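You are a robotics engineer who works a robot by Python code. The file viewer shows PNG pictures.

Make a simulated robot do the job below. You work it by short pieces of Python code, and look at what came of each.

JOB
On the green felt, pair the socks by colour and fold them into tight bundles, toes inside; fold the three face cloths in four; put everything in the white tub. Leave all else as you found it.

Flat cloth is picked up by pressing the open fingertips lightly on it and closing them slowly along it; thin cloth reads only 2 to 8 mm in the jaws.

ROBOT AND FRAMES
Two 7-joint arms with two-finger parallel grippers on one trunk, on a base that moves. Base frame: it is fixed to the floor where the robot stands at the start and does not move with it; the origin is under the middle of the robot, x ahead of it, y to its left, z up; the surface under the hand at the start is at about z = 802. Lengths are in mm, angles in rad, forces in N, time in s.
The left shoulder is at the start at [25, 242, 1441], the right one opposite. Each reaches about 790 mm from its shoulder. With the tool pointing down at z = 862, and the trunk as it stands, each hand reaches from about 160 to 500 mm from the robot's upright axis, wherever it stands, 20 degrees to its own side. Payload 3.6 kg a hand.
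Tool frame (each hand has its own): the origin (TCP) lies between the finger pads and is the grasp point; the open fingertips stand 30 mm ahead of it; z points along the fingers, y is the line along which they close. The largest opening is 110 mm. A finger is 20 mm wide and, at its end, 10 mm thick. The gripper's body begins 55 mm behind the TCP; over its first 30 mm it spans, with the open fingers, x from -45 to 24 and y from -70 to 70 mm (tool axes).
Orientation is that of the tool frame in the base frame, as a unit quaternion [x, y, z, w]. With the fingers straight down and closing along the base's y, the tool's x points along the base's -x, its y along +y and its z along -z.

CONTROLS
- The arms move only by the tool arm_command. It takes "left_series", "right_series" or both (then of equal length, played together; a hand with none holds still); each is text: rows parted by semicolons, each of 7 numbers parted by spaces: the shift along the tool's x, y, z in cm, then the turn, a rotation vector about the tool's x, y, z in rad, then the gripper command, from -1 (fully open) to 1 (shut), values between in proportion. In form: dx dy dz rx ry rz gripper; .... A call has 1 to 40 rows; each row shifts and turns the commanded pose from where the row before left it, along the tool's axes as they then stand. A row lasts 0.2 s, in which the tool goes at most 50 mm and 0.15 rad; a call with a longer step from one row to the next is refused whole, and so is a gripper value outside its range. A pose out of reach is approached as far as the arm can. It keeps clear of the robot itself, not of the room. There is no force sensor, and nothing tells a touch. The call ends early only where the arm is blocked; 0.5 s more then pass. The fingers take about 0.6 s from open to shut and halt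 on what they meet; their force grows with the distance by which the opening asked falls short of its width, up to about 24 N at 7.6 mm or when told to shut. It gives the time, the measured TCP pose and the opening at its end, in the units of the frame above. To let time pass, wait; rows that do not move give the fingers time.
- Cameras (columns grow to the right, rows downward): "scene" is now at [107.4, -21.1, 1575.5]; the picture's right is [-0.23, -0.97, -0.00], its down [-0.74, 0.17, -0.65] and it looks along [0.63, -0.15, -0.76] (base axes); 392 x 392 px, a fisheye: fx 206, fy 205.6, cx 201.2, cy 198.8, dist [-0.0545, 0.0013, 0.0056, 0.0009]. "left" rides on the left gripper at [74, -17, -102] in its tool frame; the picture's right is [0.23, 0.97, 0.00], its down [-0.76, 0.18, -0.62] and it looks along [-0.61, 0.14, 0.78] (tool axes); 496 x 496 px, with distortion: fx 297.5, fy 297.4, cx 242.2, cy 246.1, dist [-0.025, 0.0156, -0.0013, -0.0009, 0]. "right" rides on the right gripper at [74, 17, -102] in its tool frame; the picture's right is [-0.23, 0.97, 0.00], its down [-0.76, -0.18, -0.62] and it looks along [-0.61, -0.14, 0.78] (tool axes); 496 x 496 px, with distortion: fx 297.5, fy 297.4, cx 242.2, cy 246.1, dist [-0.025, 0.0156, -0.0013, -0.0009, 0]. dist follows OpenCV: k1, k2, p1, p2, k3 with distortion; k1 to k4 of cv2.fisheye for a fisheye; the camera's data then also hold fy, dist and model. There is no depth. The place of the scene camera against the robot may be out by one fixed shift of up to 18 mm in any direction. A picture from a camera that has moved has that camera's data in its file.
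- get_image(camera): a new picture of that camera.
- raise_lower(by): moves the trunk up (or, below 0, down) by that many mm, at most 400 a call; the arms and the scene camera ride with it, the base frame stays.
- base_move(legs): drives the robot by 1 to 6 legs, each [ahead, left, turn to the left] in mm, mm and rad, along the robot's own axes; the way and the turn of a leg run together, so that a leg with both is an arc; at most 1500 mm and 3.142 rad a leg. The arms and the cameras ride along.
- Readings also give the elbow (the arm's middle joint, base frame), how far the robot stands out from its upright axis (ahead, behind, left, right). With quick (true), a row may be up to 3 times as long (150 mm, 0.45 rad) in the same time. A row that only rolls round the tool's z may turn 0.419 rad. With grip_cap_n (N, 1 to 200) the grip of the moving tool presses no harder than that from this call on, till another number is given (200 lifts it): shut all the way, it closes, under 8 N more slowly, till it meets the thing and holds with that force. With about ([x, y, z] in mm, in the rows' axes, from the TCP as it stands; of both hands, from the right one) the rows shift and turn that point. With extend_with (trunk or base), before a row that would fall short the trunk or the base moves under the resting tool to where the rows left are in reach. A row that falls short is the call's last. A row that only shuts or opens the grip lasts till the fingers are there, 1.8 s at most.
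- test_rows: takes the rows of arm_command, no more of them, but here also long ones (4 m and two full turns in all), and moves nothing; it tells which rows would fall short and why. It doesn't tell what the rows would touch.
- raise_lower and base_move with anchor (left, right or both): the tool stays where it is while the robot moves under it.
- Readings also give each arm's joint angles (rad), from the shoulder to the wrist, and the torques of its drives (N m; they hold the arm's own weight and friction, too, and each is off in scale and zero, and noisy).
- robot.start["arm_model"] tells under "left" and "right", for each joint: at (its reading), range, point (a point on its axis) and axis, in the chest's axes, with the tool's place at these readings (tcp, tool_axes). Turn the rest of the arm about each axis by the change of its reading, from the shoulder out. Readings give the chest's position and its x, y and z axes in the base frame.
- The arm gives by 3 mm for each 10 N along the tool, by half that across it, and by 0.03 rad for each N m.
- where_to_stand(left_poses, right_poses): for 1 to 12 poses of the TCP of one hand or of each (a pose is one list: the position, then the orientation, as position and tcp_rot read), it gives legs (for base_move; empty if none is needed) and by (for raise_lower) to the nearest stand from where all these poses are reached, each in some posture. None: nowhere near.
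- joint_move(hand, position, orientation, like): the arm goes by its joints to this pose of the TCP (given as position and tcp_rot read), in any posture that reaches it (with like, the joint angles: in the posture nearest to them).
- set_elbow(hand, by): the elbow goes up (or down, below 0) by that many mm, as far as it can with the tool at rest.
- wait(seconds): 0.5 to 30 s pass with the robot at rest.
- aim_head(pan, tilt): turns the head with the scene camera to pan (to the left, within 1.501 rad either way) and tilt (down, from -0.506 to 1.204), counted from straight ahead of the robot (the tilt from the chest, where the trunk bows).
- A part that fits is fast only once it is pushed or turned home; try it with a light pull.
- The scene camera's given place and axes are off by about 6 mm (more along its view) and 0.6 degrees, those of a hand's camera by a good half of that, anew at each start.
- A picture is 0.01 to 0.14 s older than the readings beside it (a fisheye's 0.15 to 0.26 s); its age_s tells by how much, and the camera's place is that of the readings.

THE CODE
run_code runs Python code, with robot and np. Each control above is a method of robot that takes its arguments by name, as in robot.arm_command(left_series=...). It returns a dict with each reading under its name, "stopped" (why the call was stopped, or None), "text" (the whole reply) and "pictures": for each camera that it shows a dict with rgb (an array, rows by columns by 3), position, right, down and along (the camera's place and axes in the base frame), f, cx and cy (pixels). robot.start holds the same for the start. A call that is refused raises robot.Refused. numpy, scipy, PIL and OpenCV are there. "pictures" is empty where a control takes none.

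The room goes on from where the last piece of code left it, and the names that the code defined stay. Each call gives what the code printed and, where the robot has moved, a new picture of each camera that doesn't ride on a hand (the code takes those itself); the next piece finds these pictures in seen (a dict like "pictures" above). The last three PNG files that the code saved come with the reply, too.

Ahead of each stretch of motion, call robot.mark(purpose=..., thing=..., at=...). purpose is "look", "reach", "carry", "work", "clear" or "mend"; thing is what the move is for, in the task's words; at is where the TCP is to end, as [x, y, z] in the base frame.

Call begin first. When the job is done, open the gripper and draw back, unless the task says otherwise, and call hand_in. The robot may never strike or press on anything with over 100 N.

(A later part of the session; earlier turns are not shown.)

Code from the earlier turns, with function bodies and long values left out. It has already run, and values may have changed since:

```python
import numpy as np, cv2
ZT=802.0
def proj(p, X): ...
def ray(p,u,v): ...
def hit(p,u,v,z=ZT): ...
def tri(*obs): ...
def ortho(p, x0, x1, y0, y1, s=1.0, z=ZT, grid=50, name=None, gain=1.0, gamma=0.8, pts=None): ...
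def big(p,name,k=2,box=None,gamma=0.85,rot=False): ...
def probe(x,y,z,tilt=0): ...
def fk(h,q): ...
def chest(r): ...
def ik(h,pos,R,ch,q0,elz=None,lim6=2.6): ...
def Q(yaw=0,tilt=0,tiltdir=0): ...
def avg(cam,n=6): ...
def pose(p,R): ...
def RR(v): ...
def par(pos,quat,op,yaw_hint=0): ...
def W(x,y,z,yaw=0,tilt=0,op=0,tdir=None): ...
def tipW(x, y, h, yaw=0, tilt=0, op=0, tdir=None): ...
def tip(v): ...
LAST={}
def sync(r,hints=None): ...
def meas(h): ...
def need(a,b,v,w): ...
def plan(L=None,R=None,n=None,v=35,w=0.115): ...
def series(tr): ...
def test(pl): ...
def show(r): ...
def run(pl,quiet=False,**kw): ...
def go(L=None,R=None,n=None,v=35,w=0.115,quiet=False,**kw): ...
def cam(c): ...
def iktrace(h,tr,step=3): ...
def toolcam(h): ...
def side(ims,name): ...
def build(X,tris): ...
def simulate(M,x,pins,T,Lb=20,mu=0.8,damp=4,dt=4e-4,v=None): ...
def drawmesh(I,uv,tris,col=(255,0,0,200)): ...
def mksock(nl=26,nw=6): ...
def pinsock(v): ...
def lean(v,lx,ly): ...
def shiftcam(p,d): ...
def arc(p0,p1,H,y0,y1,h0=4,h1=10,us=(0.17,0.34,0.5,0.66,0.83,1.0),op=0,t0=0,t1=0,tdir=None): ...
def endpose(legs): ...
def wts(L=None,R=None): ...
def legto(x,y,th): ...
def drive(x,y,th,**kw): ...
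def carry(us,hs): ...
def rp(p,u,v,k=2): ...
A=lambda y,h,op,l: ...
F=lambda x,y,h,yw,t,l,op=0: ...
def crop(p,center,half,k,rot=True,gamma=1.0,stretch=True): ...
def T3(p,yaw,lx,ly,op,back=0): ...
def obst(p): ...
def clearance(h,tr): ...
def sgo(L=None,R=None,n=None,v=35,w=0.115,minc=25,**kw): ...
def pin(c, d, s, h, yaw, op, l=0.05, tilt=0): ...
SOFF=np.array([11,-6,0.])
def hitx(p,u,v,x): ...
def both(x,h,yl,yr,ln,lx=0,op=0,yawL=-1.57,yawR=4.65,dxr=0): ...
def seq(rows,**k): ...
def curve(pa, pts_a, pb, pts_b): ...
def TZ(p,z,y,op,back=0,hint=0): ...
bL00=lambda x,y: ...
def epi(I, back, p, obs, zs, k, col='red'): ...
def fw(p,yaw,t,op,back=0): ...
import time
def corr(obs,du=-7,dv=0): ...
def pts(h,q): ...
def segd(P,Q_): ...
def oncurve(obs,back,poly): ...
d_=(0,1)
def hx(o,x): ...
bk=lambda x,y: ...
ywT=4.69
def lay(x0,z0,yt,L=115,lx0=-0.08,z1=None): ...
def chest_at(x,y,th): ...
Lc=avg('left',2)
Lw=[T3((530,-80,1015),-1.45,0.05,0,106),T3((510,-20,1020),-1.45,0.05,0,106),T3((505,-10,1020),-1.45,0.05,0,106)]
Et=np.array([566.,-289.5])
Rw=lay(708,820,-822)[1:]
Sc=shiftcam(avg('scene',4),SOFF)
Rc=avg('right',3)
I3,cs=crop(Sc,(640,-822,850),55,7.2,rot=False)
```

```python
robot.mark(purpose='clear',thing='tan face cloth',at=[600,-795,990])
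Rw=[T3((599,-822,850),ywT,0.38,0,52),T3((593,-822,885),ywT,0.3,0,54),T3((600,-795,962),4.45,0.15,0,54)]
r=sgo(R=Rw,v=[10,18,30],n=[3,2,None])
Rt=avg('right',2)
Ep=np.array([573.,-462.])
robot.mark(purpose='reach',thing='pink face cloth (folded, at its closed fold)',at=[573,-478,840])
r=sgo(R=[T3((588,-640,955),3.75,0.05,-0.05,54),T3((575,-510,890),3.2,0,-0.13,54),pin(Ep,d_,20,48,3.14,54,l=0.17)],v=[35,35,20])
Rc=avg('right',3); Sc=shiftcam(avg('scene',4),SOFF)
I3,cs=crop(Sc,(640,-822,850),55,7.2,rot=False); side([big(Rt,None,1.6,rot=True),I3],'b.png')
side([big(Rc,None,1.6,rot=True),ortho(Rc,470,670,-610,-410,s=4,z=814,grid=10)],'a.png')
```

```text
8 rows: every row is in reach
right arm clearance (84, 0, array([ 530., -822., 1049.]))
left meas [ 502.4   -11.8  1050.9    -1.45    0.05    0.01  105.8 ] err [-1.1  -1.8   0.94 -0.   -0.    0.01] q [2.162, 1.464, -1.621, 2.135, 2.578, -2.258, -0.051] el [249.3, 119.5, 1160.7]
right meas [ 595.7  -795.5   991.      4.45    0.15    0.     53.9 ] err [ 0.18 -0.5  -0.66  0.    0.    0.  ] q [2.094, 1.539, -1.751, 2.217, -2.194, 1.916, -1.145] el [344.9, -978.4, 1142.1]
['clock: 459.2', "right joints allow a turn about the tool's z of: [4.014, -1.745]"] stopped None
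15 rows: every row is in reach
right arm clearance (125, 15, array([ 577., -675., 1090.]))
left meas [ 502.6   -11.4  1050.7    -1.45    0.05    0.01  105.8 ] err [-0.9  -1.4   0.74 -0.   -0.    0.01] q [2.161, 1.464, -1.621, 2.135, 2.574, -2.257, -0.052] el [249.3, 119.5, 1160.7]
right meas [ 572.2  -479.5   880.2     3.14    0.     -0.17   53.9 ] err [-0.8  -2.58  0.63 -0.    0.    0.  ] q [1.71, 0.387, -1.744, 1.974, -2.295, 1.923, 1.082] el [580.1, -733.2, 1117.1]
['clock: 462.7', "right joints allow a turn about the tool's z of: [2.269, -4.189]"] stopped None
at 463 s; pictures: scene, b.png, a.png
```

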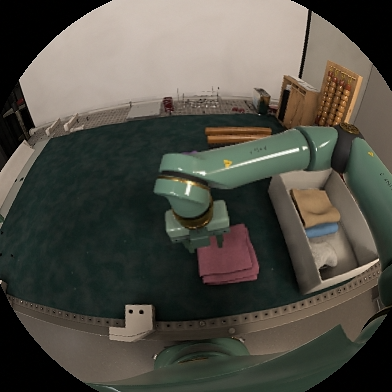

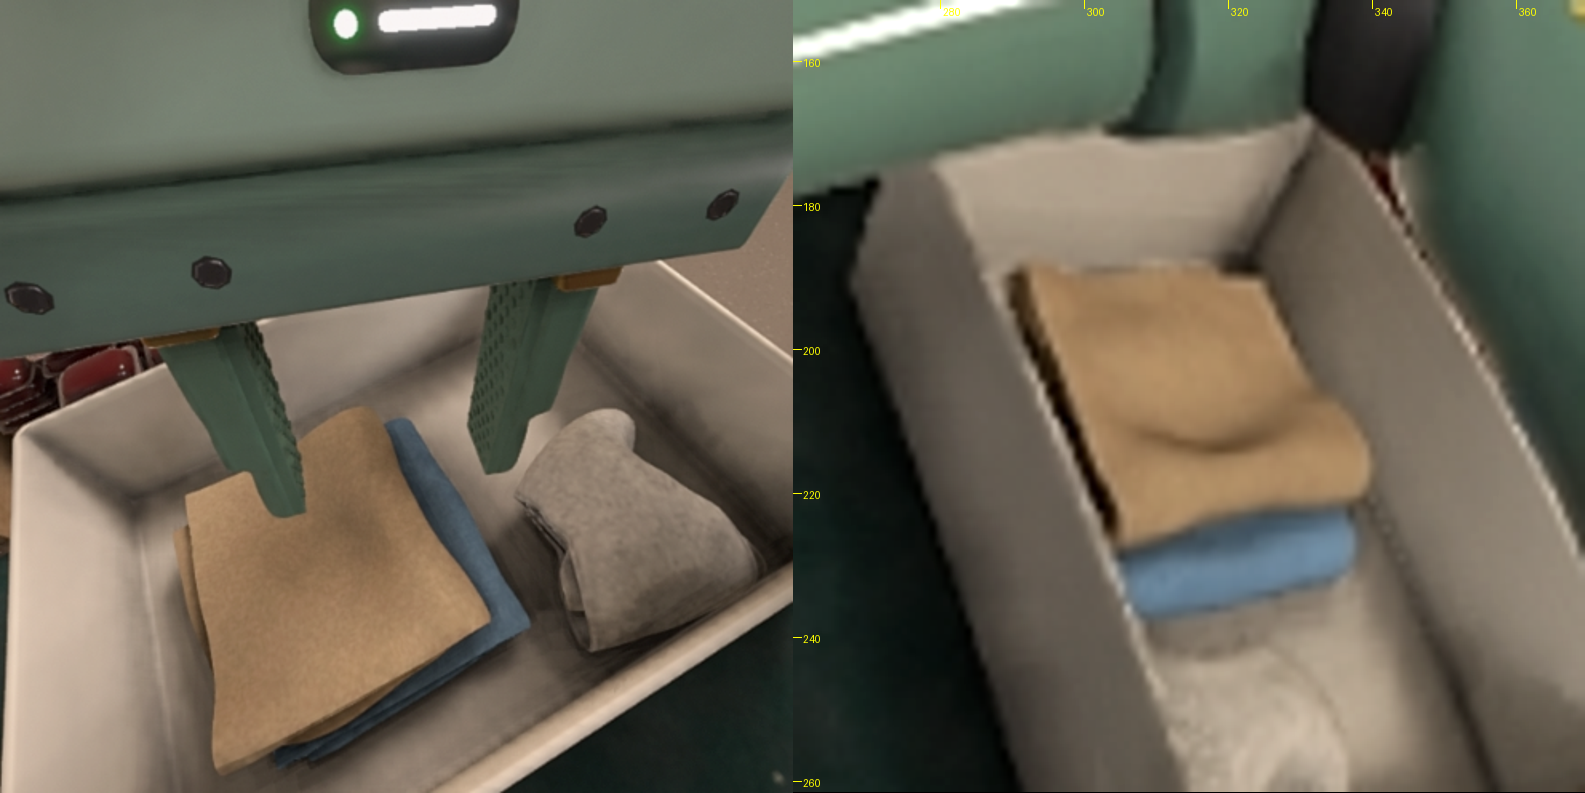

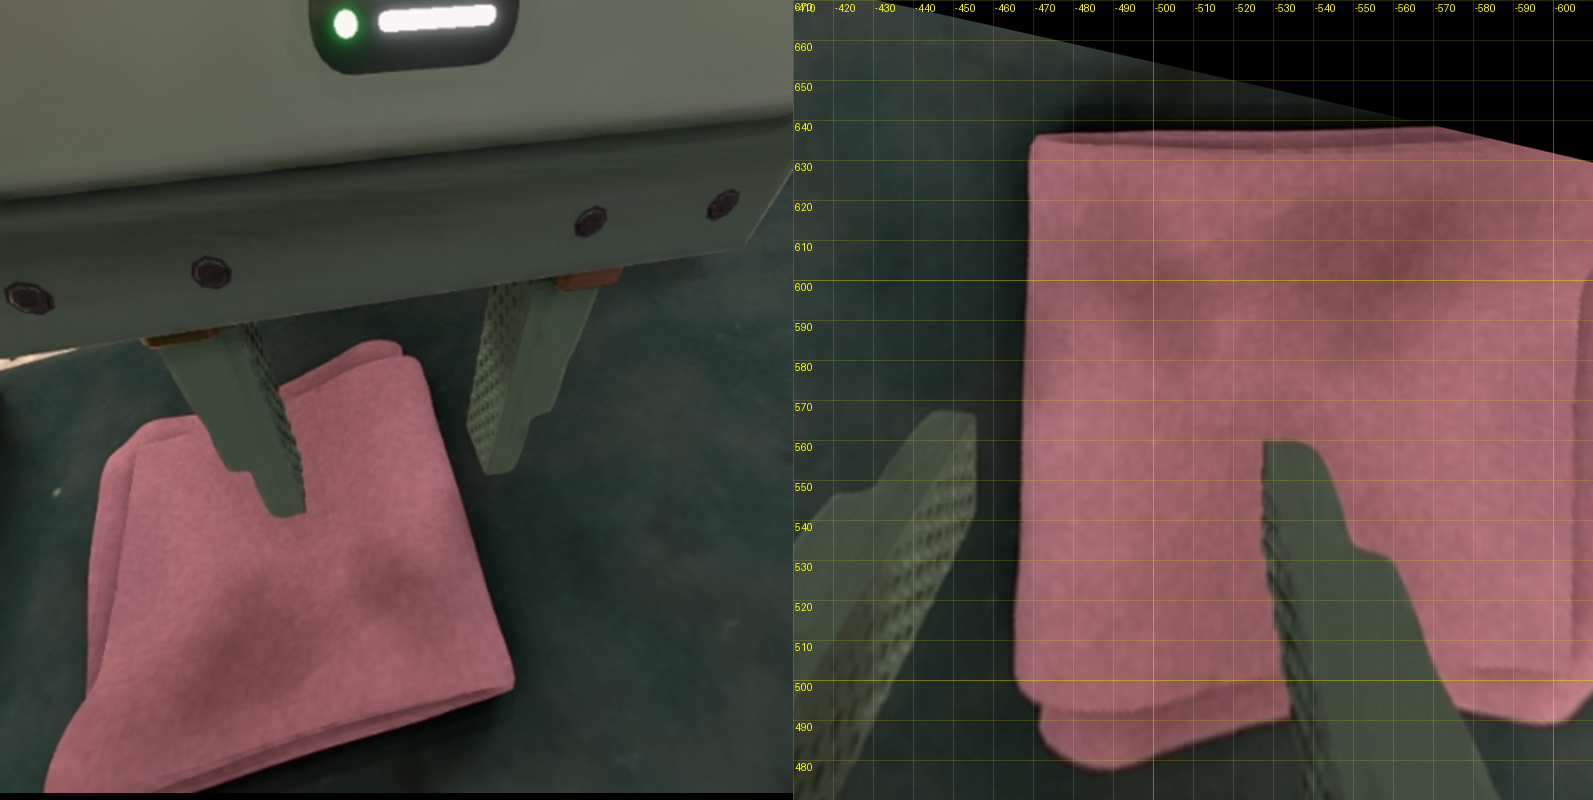

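```python
import inspect
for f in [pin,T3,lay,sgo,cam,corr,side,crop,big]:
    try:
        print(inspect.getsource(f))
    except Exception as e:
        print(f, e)
r=robot.get_image(camera='right')
print(r['text'])
from PIL import Image
Image.fromarray(r['pictures']['right']['rgb']).resize((992,992),Image.LANCZOS).save('a.png')
s=robot.get_image(camera='scene')
Image.fromarray(s['pictures']['scene']['rgb']).resize((1176,1176),Image.LANCZOS).save('b.png')
```

```text
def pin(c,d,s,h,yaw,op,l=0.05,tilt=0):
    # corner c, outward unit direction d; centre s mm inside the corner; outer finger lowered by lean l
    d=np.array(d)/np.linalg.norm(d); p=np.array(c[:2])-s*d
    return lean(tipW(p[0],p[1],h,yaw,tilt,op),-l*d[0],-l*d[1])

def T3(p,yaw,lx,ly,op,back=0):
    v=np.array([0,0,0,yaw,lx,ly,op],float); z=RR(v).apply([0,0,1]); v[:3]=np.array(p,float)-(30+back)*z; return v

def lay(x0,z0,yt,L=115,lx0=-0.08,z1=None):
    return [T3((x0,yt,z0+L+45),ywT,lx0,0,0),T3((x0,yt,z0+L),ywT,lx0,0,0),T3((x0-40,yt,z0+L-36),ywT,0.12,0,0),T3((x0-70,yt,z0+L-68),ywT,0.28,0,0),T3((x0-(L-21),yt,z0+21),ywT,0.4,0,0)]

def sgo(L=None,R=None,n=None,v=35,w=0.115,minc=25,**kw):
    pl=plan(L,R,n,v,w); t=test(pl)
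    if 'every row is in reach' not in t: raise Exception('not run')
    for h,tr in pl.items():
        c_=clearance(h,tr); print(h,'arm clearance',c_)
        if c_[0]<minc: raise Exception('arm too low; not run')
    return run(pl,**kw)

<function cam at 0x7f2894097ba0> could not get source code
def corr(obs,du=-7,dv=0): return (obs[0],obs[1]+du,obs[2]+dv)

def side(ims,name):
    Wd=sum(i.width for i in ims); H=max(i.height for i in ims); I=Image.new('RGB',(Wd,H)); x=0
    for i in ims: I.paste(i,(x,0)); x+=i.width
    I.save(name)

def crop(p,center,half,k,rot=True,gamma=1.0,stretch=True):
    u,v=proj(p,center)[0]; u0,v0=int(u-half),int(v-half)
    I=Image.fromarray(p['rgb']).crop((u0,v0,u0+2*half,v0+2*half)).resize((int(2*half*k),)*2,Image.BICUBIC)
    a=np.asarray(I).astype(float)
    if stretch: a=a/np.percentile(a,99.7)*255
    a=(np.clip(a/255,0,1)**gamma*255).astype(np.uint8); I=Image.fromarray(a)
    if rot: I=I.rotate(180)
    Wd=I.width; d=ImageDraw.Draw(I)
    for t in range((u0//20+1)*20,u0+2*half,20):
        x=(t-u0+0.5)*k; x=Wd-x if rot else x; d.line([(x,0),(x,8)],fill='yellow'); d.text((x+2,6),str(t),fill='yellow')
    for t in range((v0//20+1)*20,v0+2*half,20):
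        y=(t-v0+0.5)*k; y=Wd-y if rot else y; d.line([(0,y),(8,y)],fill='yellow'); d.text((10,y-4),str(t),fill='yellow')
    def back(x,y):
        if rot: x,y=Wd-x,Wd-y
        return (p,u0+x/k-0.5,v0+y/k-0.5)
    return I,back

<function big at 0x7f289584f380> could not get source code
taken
at 463 s; pictures: a.png, b.png
```

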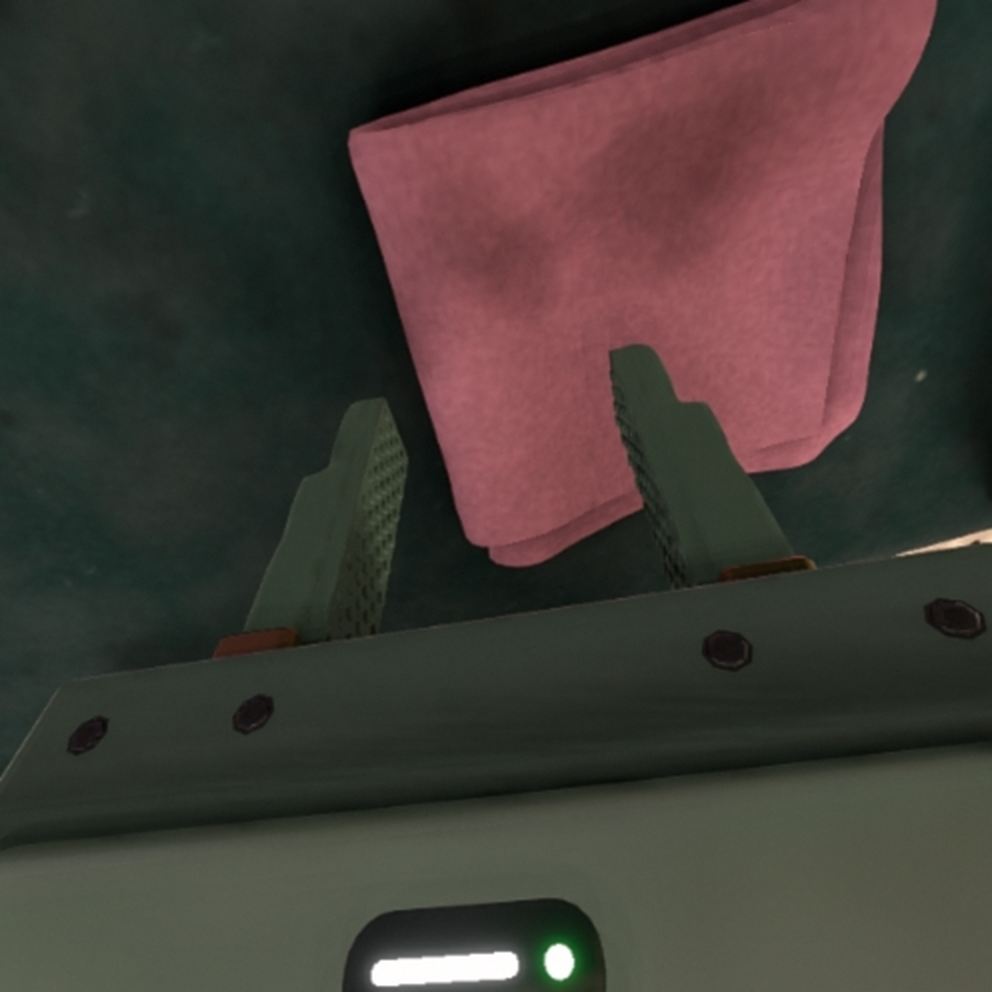

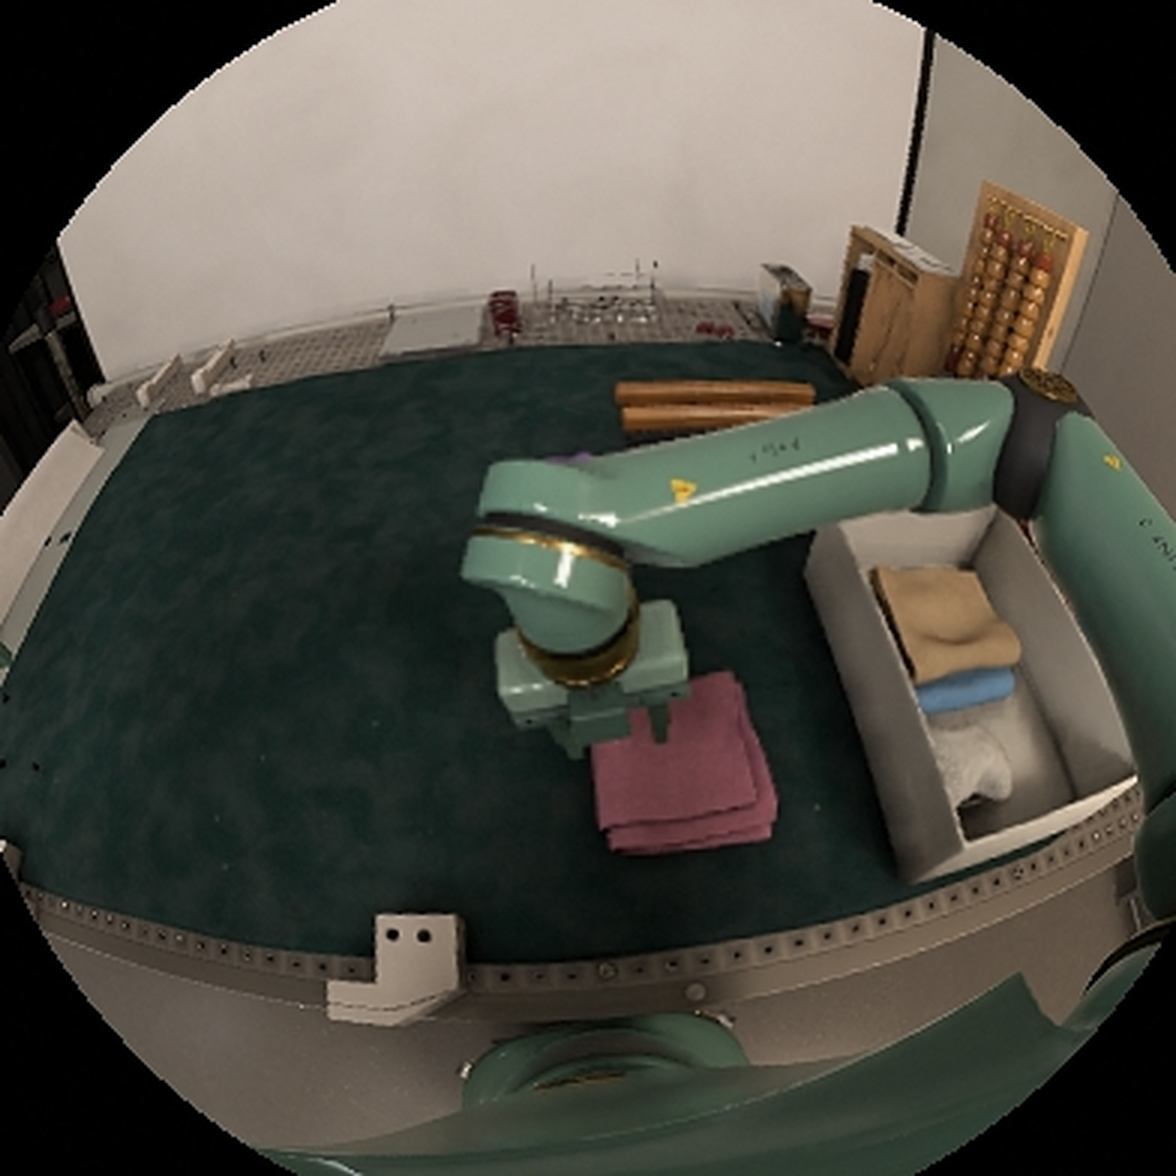

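```python
Ep=(570,-463); d_=(0,1)
P=pin(Ep,d_,20,7.5,3.14,54,l=0.17)
robot.mark(purpose='reach',thing='pink face cloth',at=[float(x) for x in P[:3]])
r=sgo(R=[pin(Ep,d_,20,26,3.14,54,l=0.17),P],v=[15,11])
ra=robot.get_image(camera='right')['pictures']['right']
r=sgo(R=[pin(Ep,d_,37,9,3.14,0,l=0.17)],n=[5])
rb=robot.get_image(camera='right')['pictures']['right']
side([Image.fromarray(x['rgb']).resize((744,744),Image.LANCZOS) for x in (ra,rb)],'a.png')
```

```text
4 rows: every row is in reach
right arm clearance (112, 4, array([ 577., -672., 1077.]))
left meas [ 502.5   -11.3  1050.7    -1.45    0.05    0.01  105.8 ] err [-1.   -1.3   0.74 -0.   -0.    0.01] q [2.161, 1.464, -1.621, 2.135, 2.574, -2.257, -0.052] el [249.3, 119.5, 1160.7]
right meas [ 569.1  -478.    840.2     3.14    0.     -0.17   54.  ] err [-0.9  -0.08  1.13 -0.    0.   -0.  ] q [1.634, 0.372, -1.789, 1.941, -2.356, 1.866, 1.114] el [576.1, -728.2, 1092.5]
['clock: 463.9', "right joints allow a turn about the tool's z of: [2.269, -4.363]"] stopped None
5 rows: every row is in reach
right arm clearance (113, 0, array([ 577., -671., 1078.]))
left meas [ 503.6   -10.6  1050.7    -1.45    0.05    0.01  105.8 ] err [ 0.1  -0.6   0.74 -0.   -0.    0.01] q [2.159, 1.464, -1.621, 2.135, 2.574, -2.257, -0.052] el [249.3, 119.5, 1160.7]
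right meas [ 569.5  -492.8   843.7     3.14    0.     -0.16   10.6 ] err [-0.5   2.12  3.13  0.    0.    0.01] q [1.644, 0.426, -1.792, 1.984, -2.36, 1.857, 1.105] el [572.9, -743.9, 1098.0]
['clock: 465.7', "right joints allow a turn about the tool's z of: [2.269, -4.363]"] stopped None
at 466 s; pictures: scene, a.png
```

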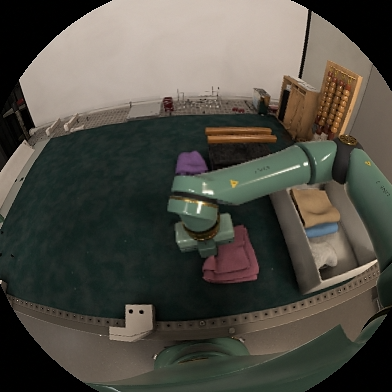

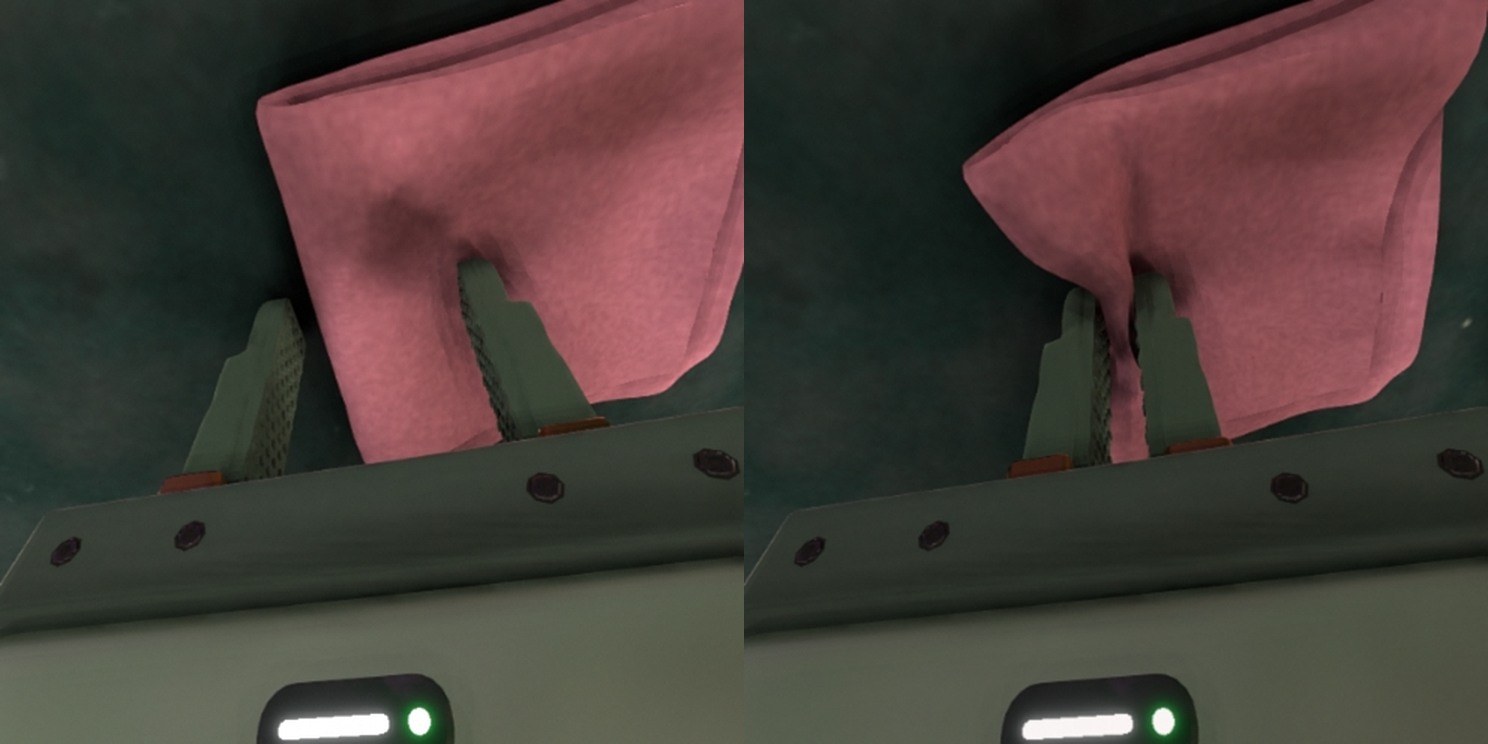

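```python
P1=T3((570,-510,ZT+50),3.14,0,-0.12,0); P2=T3((572,-535,ZT+135),3.2,0,-0.04,0); P3=T3((585,-560,ZT+200),3.45,0,0,0)
robot.mark(purpose='carry',thing='pink face cloth',at=[float(x) for x in T3((616,-822,863),ywT,0.4,0,0)[:3]])
r=sgo(R=[P1,P2,P3],v=[20,28,30])
ra=robot.get_image(camera='right')['pictures']['right']
sc=robot.get_image(camera='scene')['pictures']['scene']
I,_=crop(shiftcam(sc,SOFF),(580,-600,900),70,5.3,rot=False)
side([Image.fromarray(ra['rgb']).resize((744,744),Image.LANCZOS),I],'a.png')
```

```text
10 rows: every row is in reach
right arm clearance (115, 0, array([ 574., -688., 1080.]))
left meas [ 502.9   -10.4  1050.3    -1.45    0.05    0.01  105.8 ] err [-0.6  -0.4   0.34 -0.   -0.    0.01] q [2.161, 1.464, -1.621, 2.135, 2.574, -2.257, -0.052] el [249.3, 119.5, 1160.7]
right meas [ 583.5  -562.2  1032.9     3.44   -0.      0.01    9.5 ] err [-1.5  -2.2   0.9  -0.01 -0.    0.01] q [2.016, 0.78, -1.555, 2.14, -1.972, 1.997, 0.51] el [527.1, -845.8, 1197.9]
['clock: 468.1', "right joints allow a turn about the tool's z of: [2.967, -3.491]"] stopped None
at 468 s; pictures: scene, a.png
```

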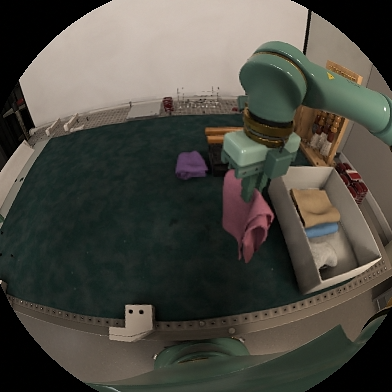

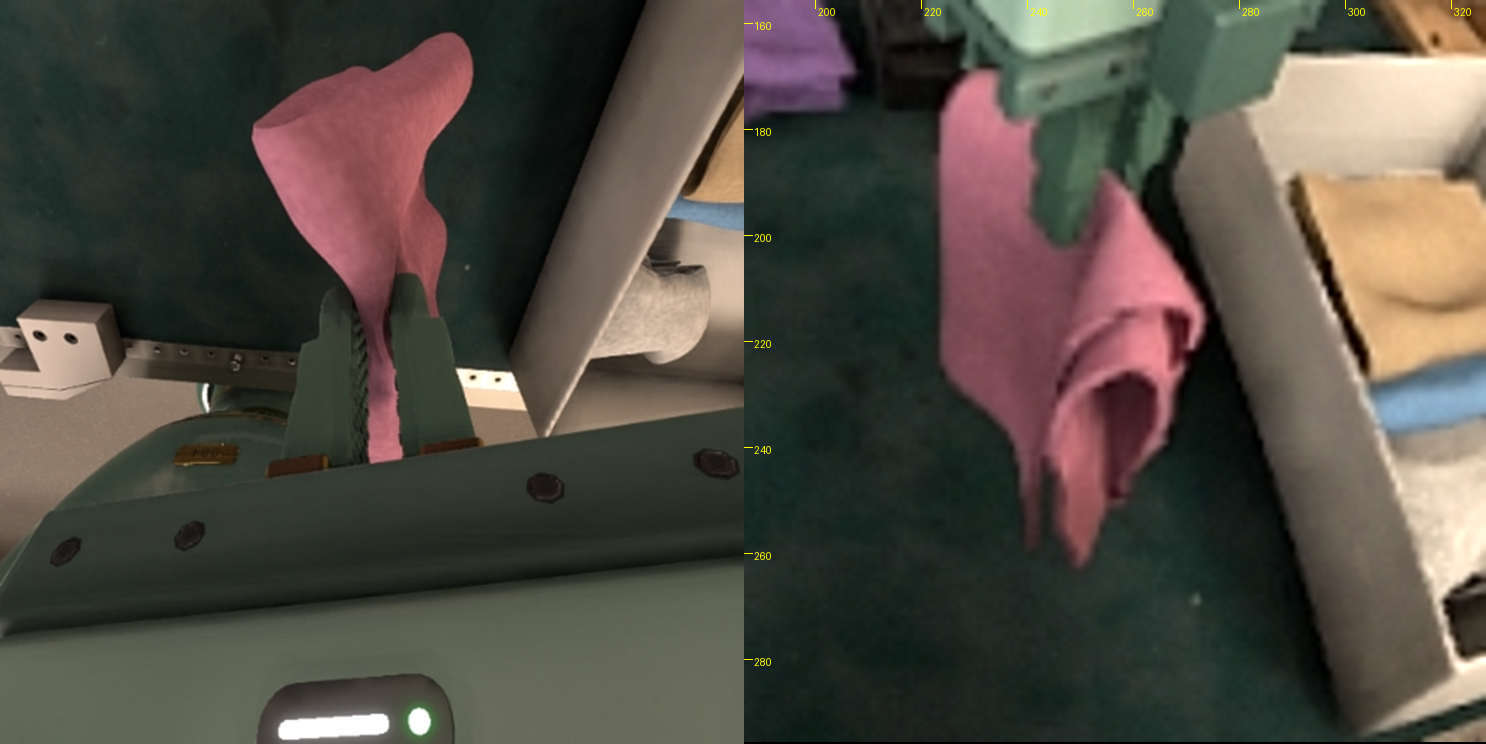

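```python
la=robot.get_image(camera='left')['pictures']['left']
sc=robot.get_image(camera='scene')['pictures']['scene']
ra=robot.get_image(camera='right')['pictures']['right']
I,_=crop(shiftcam(sc,SOFF),(570,-565,930),55,9,rot=False)
side([Image.fromarray(la['rgb']).resize((744,744),Image.LANCZOS),I],'a.png')
I2,_=crop(ra,(570,-565,960),130,3.8,rot=False)
I2.save('b.png')
print(la['position'],la['along'],ra['position'],sc['position'])
```

```text
[ 473.    60.9 1150.2] [ 0.25 -0.58 -0.77] [ 660.6 -557.2 1135.5] [ 351.4 -442.4 1270.7]
at 469 s; pictures: a.png, b.png
```

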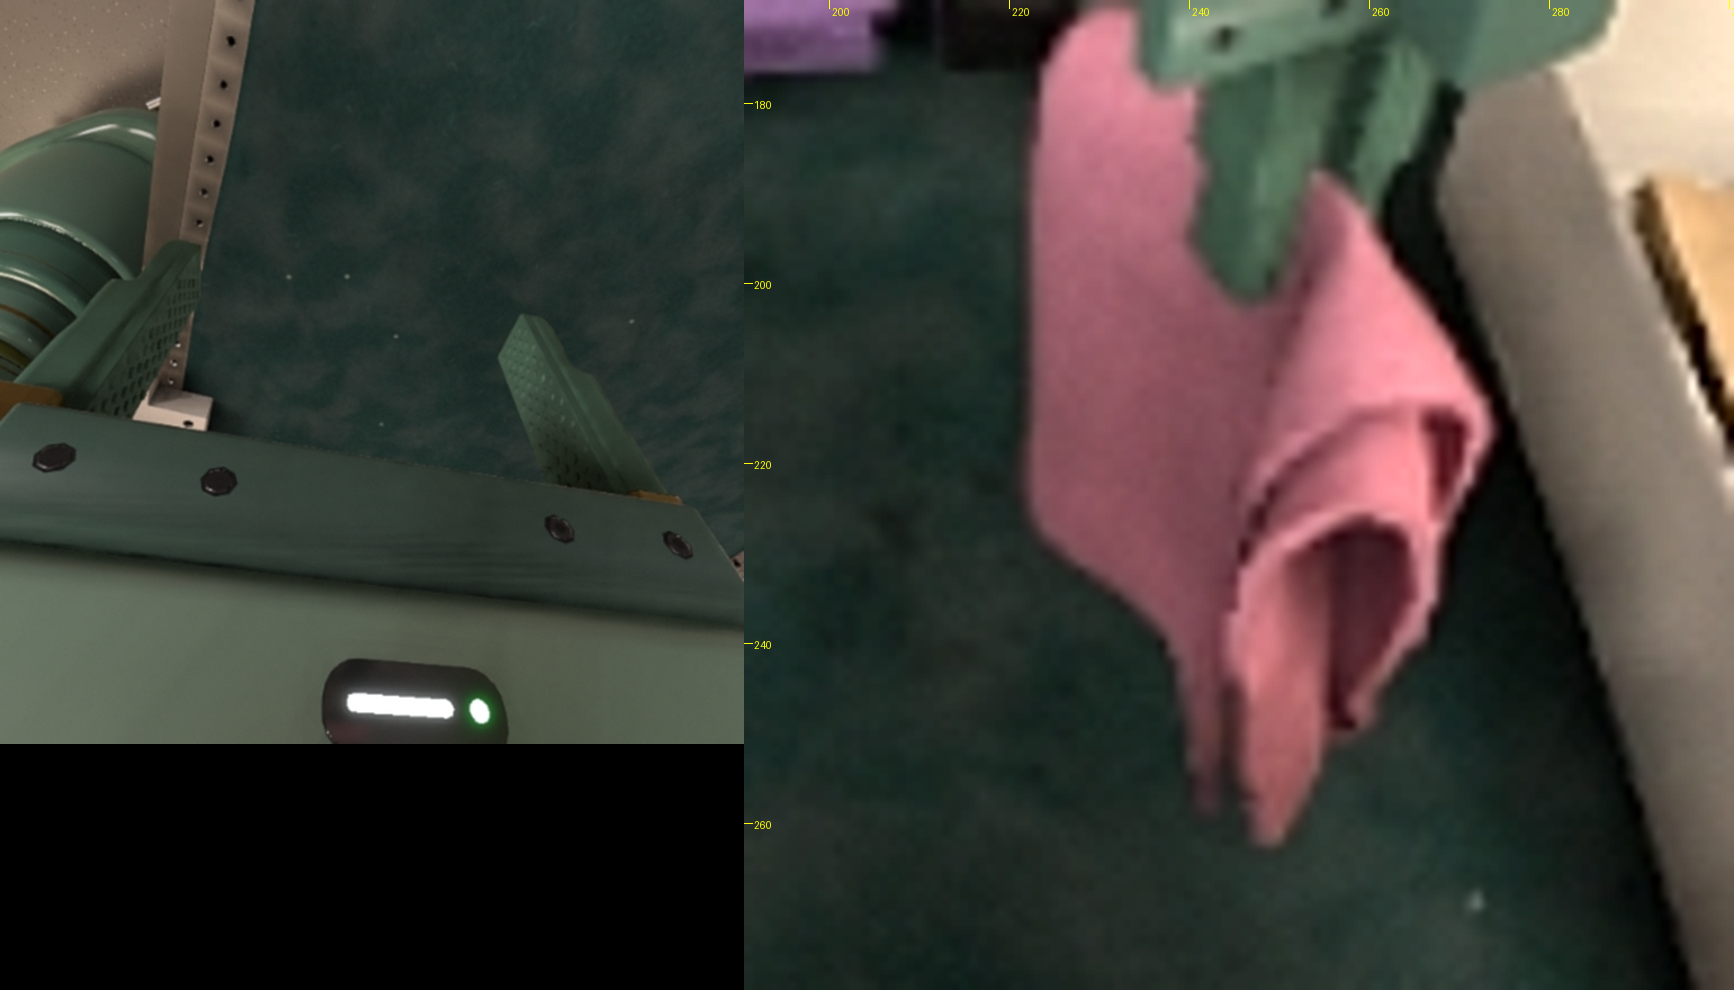

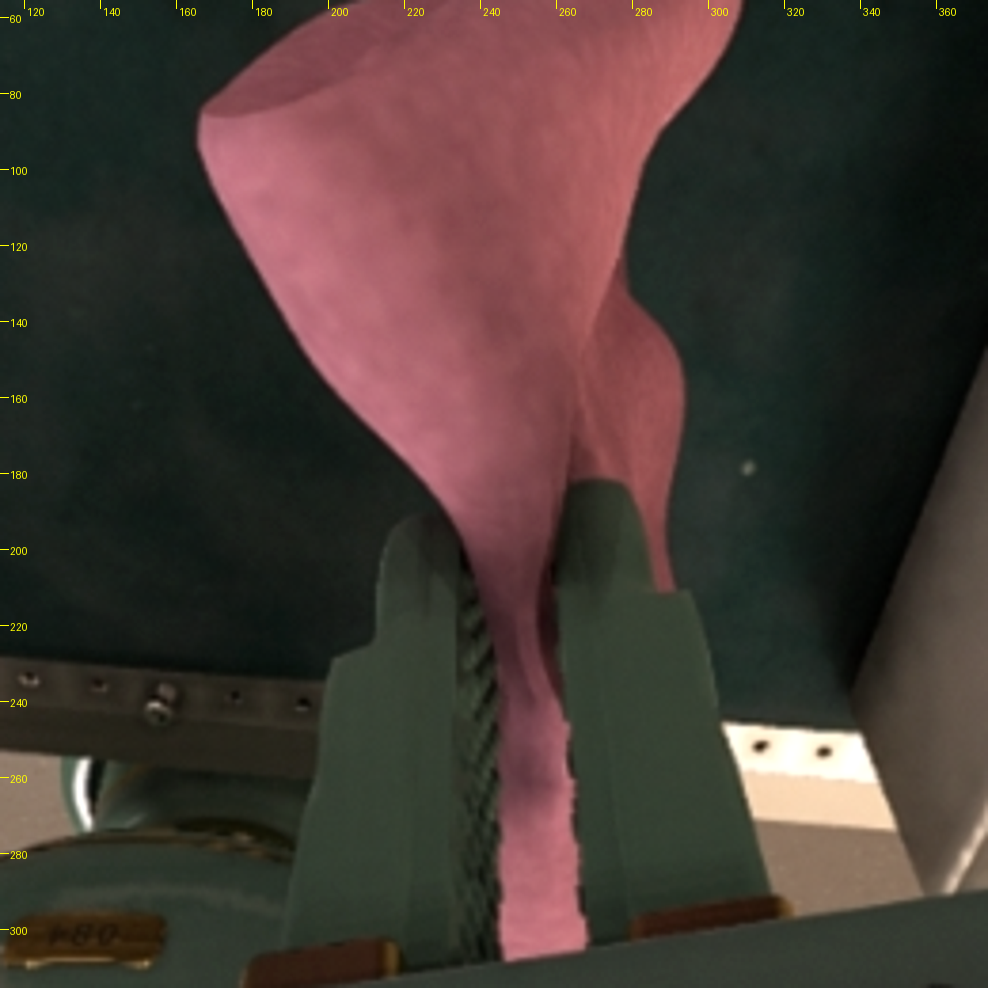

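```python
A=[T3((610,-620,ZT+270),3.8,0,0,0),T3((660,-740,ZT+272),4.3,-0.03,0,0),T3((705,-818,ZT+225),ywT,-0.08,0,0)]
r=sgo(R=A,v=[32,34,28])
ra=robot.get_image(camera='right')['pictures']['right']
sc=robot.get_image(camera='scene')['pictures']['scene']
I,_=crop(shiftcam(sc,SOFF),(680,-820,900),60,7,rot=False)
side([Image.fromarray(ra['rgb']).resize((840,840),Image.LANCZOS),I],'a.png')
```

```text
13 rows: every row is in reach
right arm clearance (196, 0, array([ 376., -740., 1161.]))
left meas [ 502.8   -10.3  1050.4    -1.45    0.05    0.01  105.8 ] err [-0.7  -0.3   0.44 -0.   -0.    0.01] q [2.161, 1.464, -1.621, 2.135, 2.574, -2.257, -0.052] el [249.3, 119.5, 1160.7]
right meas [ 707.2  -819.6  1055.3     4.69   -0.08    0.      9.4 ] err [-0.2 -1.6 -1.6 -0.  -0.   0. ] q [2.316, 1.077, -2.014, 1.466, -2.025, 2.131, -1.834] el [451.9, -918.1, 1217.8]
['clock: 472.5', "right joints allow a turn about the tool's z of: [5.236, -1.222]"] stopped None
at 473 s; pictures: scene, a.png
```

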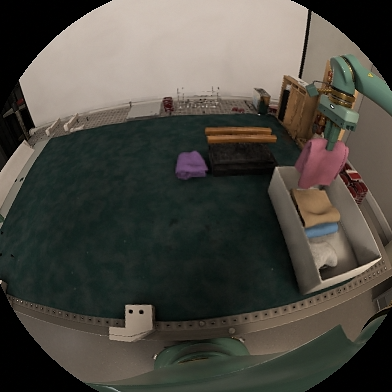

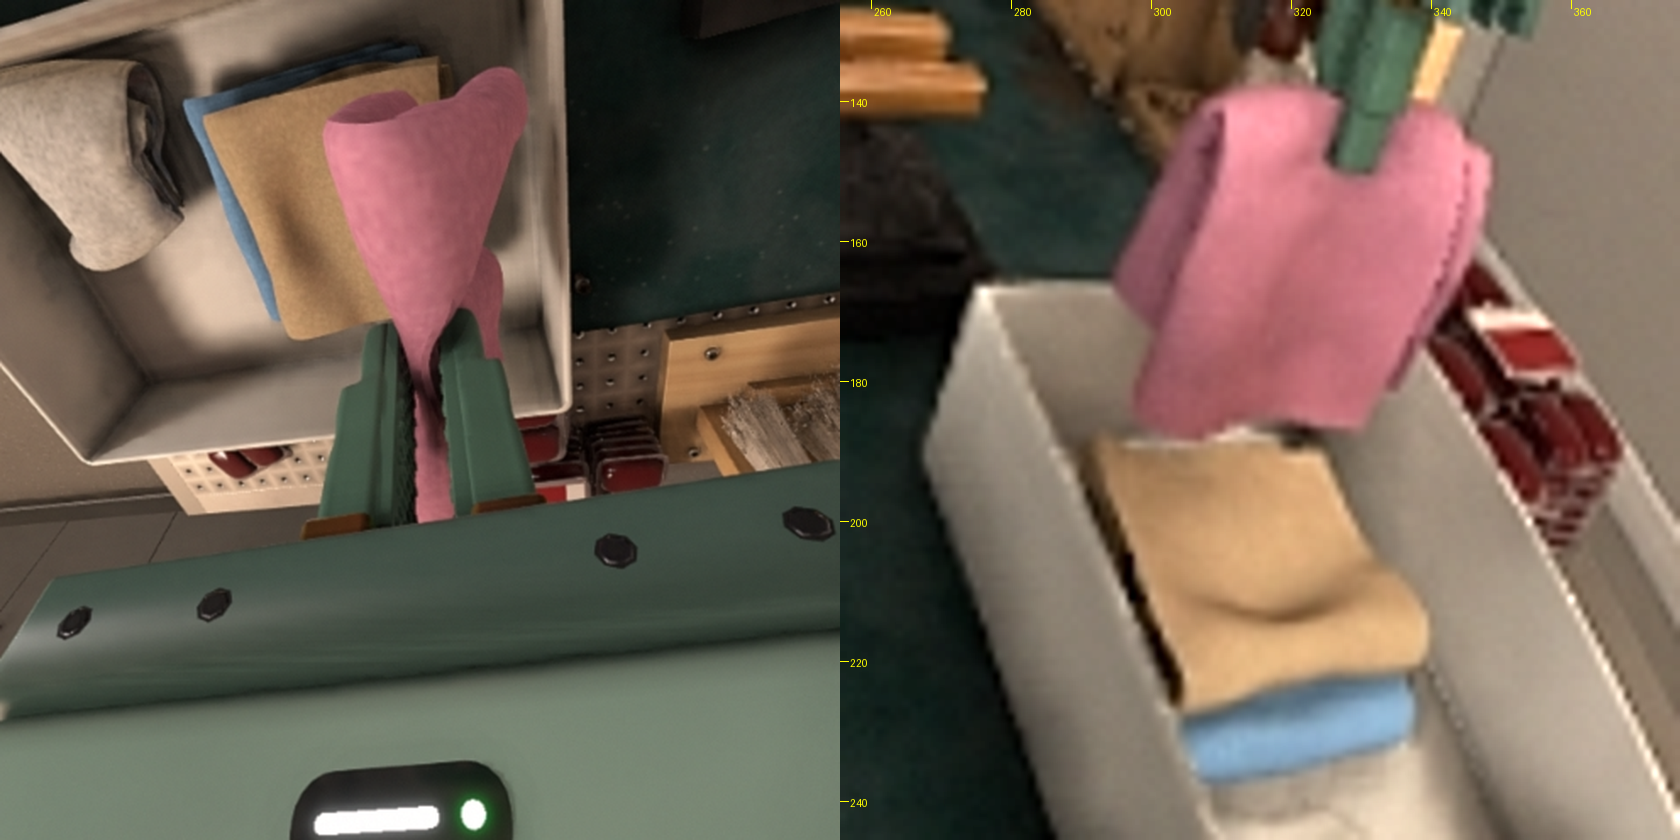

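```python
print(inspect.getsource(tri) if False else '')
S=shiftcam(sc,SOFF)
I,bk=crop(S,(680,-820,900),60,7,rot=False)
k=496/840
def R_(x,y): return corr((ra,x*k,y*k),-6)
for nm,a,b in [('back-left',(275,285),(515,72)),('front-left',(298,420),(405,95)),('fold-left',(385,100),(330,128))]:
    print(nm,tri(bk(*a),R_(*b)))
for z in (880,890,900):
    print(z,hit(*bk(525,425),z) if False else rp(*bk(525,425),z) if False else '')
import inspect
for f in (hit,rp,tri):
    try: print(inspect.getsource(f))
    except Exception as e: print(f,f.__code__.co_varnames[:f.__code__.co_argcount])
```

```text
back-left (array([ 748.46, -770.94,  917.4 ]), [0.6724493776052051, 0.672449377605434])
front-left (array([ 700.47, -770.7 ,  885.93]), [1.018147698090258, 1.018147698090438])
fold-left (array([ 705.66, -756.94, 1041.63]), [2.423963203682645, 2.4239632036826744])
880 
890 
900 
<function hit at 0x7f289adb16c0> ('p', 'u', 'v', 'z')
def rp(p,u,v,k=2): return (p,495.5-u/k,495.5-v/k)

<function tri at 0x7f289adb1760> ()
at 473 s; pictures: none, as the robot has not moved
```

```python
yt=-822
A=[T3((710,yt,992),ywT,-0.05,0,0),T3((718,yt,977),ywT,0.0,0,0),T3((699,yt,949),ywT,0.08,0,0),T3((668,yt,915),ywT,0.2,0,0),T3((638,yt,886),ywT,0.32,0,0),T3((614,yt,864),ywT,0.4,0,0)]
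r=sgo(R=A,v=[22,18,18,20,20,16])
ra=robot.get_image(camera='right')['pictures']['right']
sc=robot.get_image(camera='scene')['pictures']['scene']
I,_=crop(shiftcam(sc,SOFF),(640,-820,860),60,7,rot=False)
side([Image.fromarray(ra['rgb']).resize((840,840),Image.LANCZOS),I],'a.png')
```

```text
14 rows: every row is in reach
right arm clearance (102, 14, array([ 528., -822., 1067.]))
left meas [ 502.9   -10.5  1050.4    -1.45    0.05    0.01  105.8 ] err [-0.6  -0.5   0.44 -0.   -0.    0.01] q [2.161, 1.464, -1.621, 2.135, 2.574, -2.257, -0.052] el [249.3, 119.5, 1160.7]
right meas [ 602.   -823.7   891.4     4.69    0.4     0.01    9.4 ] err [-0.32 -1.7  -0.23  0.   -0.    0.01] q [1.941, 1.703, -1.997, 2.283, -2.396, 1.295, -1.117] el [292.2, -984.5, 1120.0]
['clock: 477.7', "right joints allow a turn about the tool's z of: [4.189, -1.92]"] stopped None
at 478 s; pictures: scene, a.png
```

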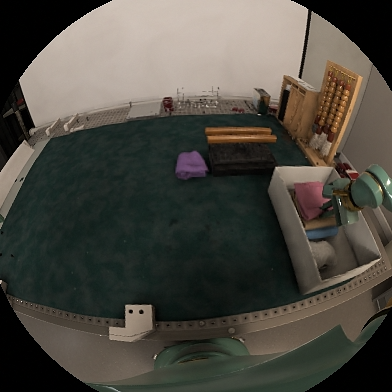

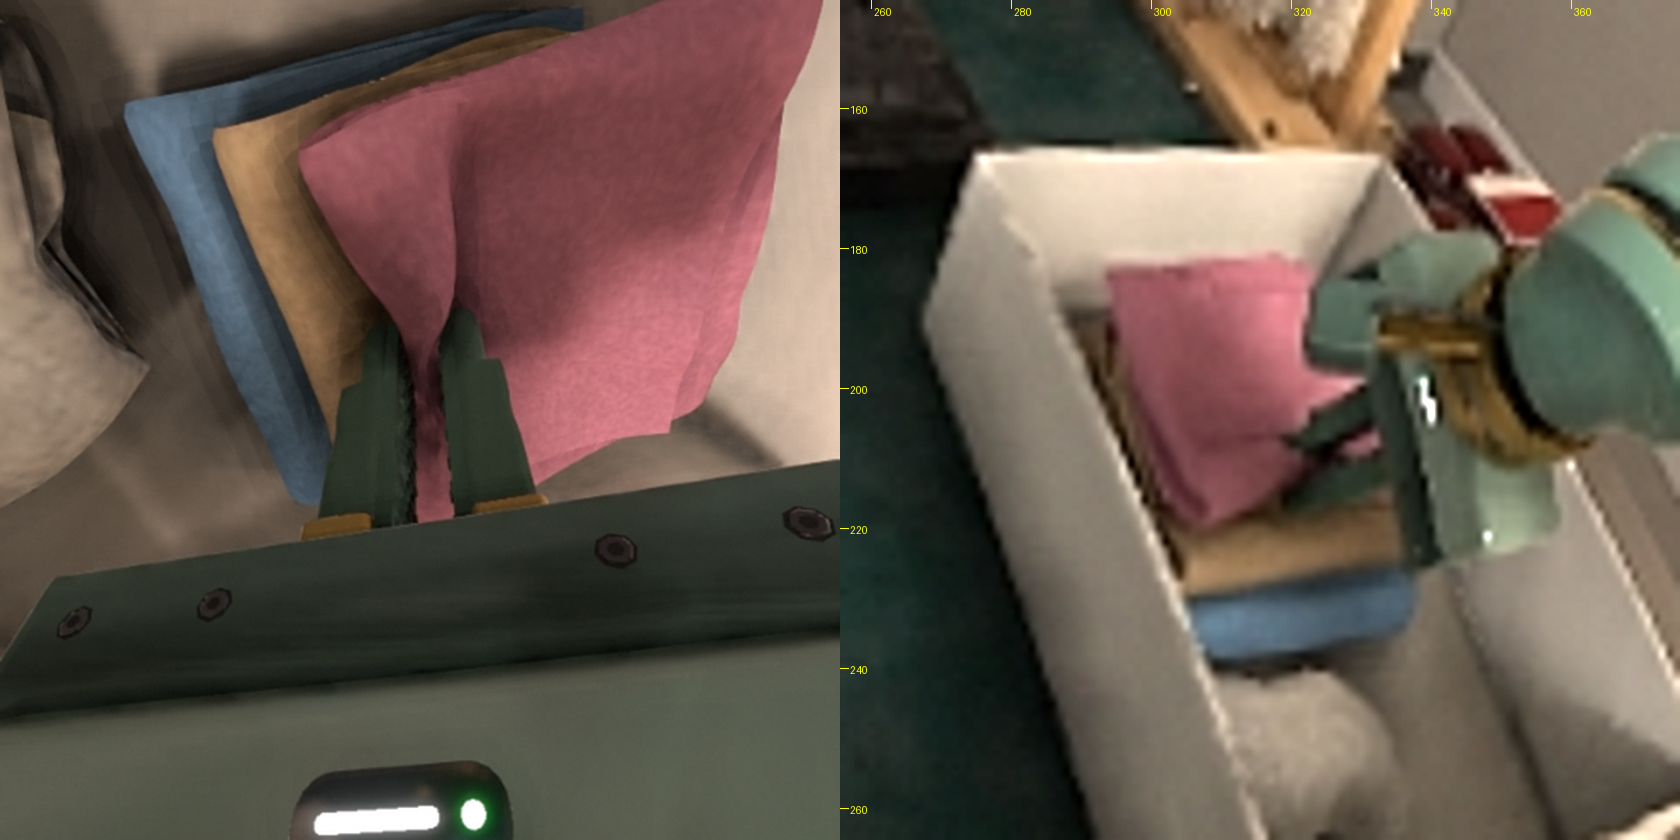

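```python
S=shiftcam(sc,SOFF)
I,bk=crop(S,(640,-820,860),60,7,rot=False)
for z in (840,850,860,870):
    print(z,hit(*bk(270,270),z),hit(*bk(440,255),z), hit(*R_(825,0),z), hit(*R_(700,405),z),hit(*R_(670,432),z))
print(tri(bk(365,525),R_(300,152)))
print(tri(bk(345,590),R_(215,130)))
```

```text
840 [ 753.18 -797.86  840.  ] [ 754.68 -905.01  840.  ] [ 792.21 -780.99  840.  ] [ 756.13 -940.36  840.  ] [ 737.18 -948.5   840.  ]
850 [ 744.11 -789.75  850.  ] [ 745.57 -894.41  850.  ] [ 778.45 -779.09  850.  ] [ 744.71 -928.07  850.  ] [ 727.   -935.69  850.  ]
860 [ 735.03 -781.63  860.  ] [ 736.46 -883.81  860.  ] [ 764.68 -777.2   860.  ] [ 733.3  -915.79  860.  ] [ 716.82 -922.87  860.  ]
870 [ 725.96 -773.52  870.  ] [ 727.35 -873.21  870.  ] [ 750.91 -775.3   870.  ] [ 721.88 -903.5   870.  ] [ 706.64 -910.05  870.  ]
(array([ 601.47, -768.33,  856.68]), [0.3429598067083485, 0.3429598067084612])
(array([ 585.34, -759.81,  837.6 ]), [0.05341426512633267, 0.05341426512610968])
at 478 s; pictures: none, as the robot has not moved
```

```python
A=[T3((594,yt,868),ywT,0.38,0,52),T3((588,yt,903),ywT,0.3,0,56),T3((605,-790,985),4.6,0.15,0,70)]
robot.mark(purpose='clear',thing='pink face cloth',at=[float(x) for x in A[-1][:3]])
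r=sgo(R=A,n=[4,2,3])
ra=robot.get_image(camera='right')['pictures']['right']
sc=robot.get_image(camera='scene')['pictures']['scene']
I,_=crop(shiftcam(sc,SOFF),(640,-820,860),60,7,rot=False)
side([Image.fromarray(ra['rgb']).resize((840,840),Image.LANCZOS),I],'a.png')
I,bk=crop(shiftcam(sc,SOFF),(890,-480,820),40,12,rot=False); I.save('b.png')
```

```text
9 rows: every row is in reach
right arm clearance (102, 1, array([ 522., -822., 1067.]))
left meas [ 502.9   -10.5  1050.4    -1.45    0.05    0.01  105.8 ] err [-0.6  -0.5   0.44 -0.   -0.    0.01] q [2.157, 1.464, -1.623, 2.135, 2.571, -2.253, -0.056] el [248.3, 118.4, 1160.9]
right meas [ 601.4  -790.4  1013.3     4.6     0.15    0.     70.3 ] err [ 0.88 -0.4  -1.36  0.   -0.    0.  ] q [2.112, 1.499, -1.703, 2.187, -2.185, 1.988, -1.325] el [354.0, -977.8, 1148.3]
['clock: 480.7', "right joints allow a turn about the tool's z of: [4.189, -1.571]"] stopped None
at 481 s; pictures: scene, a.png, b.png
```

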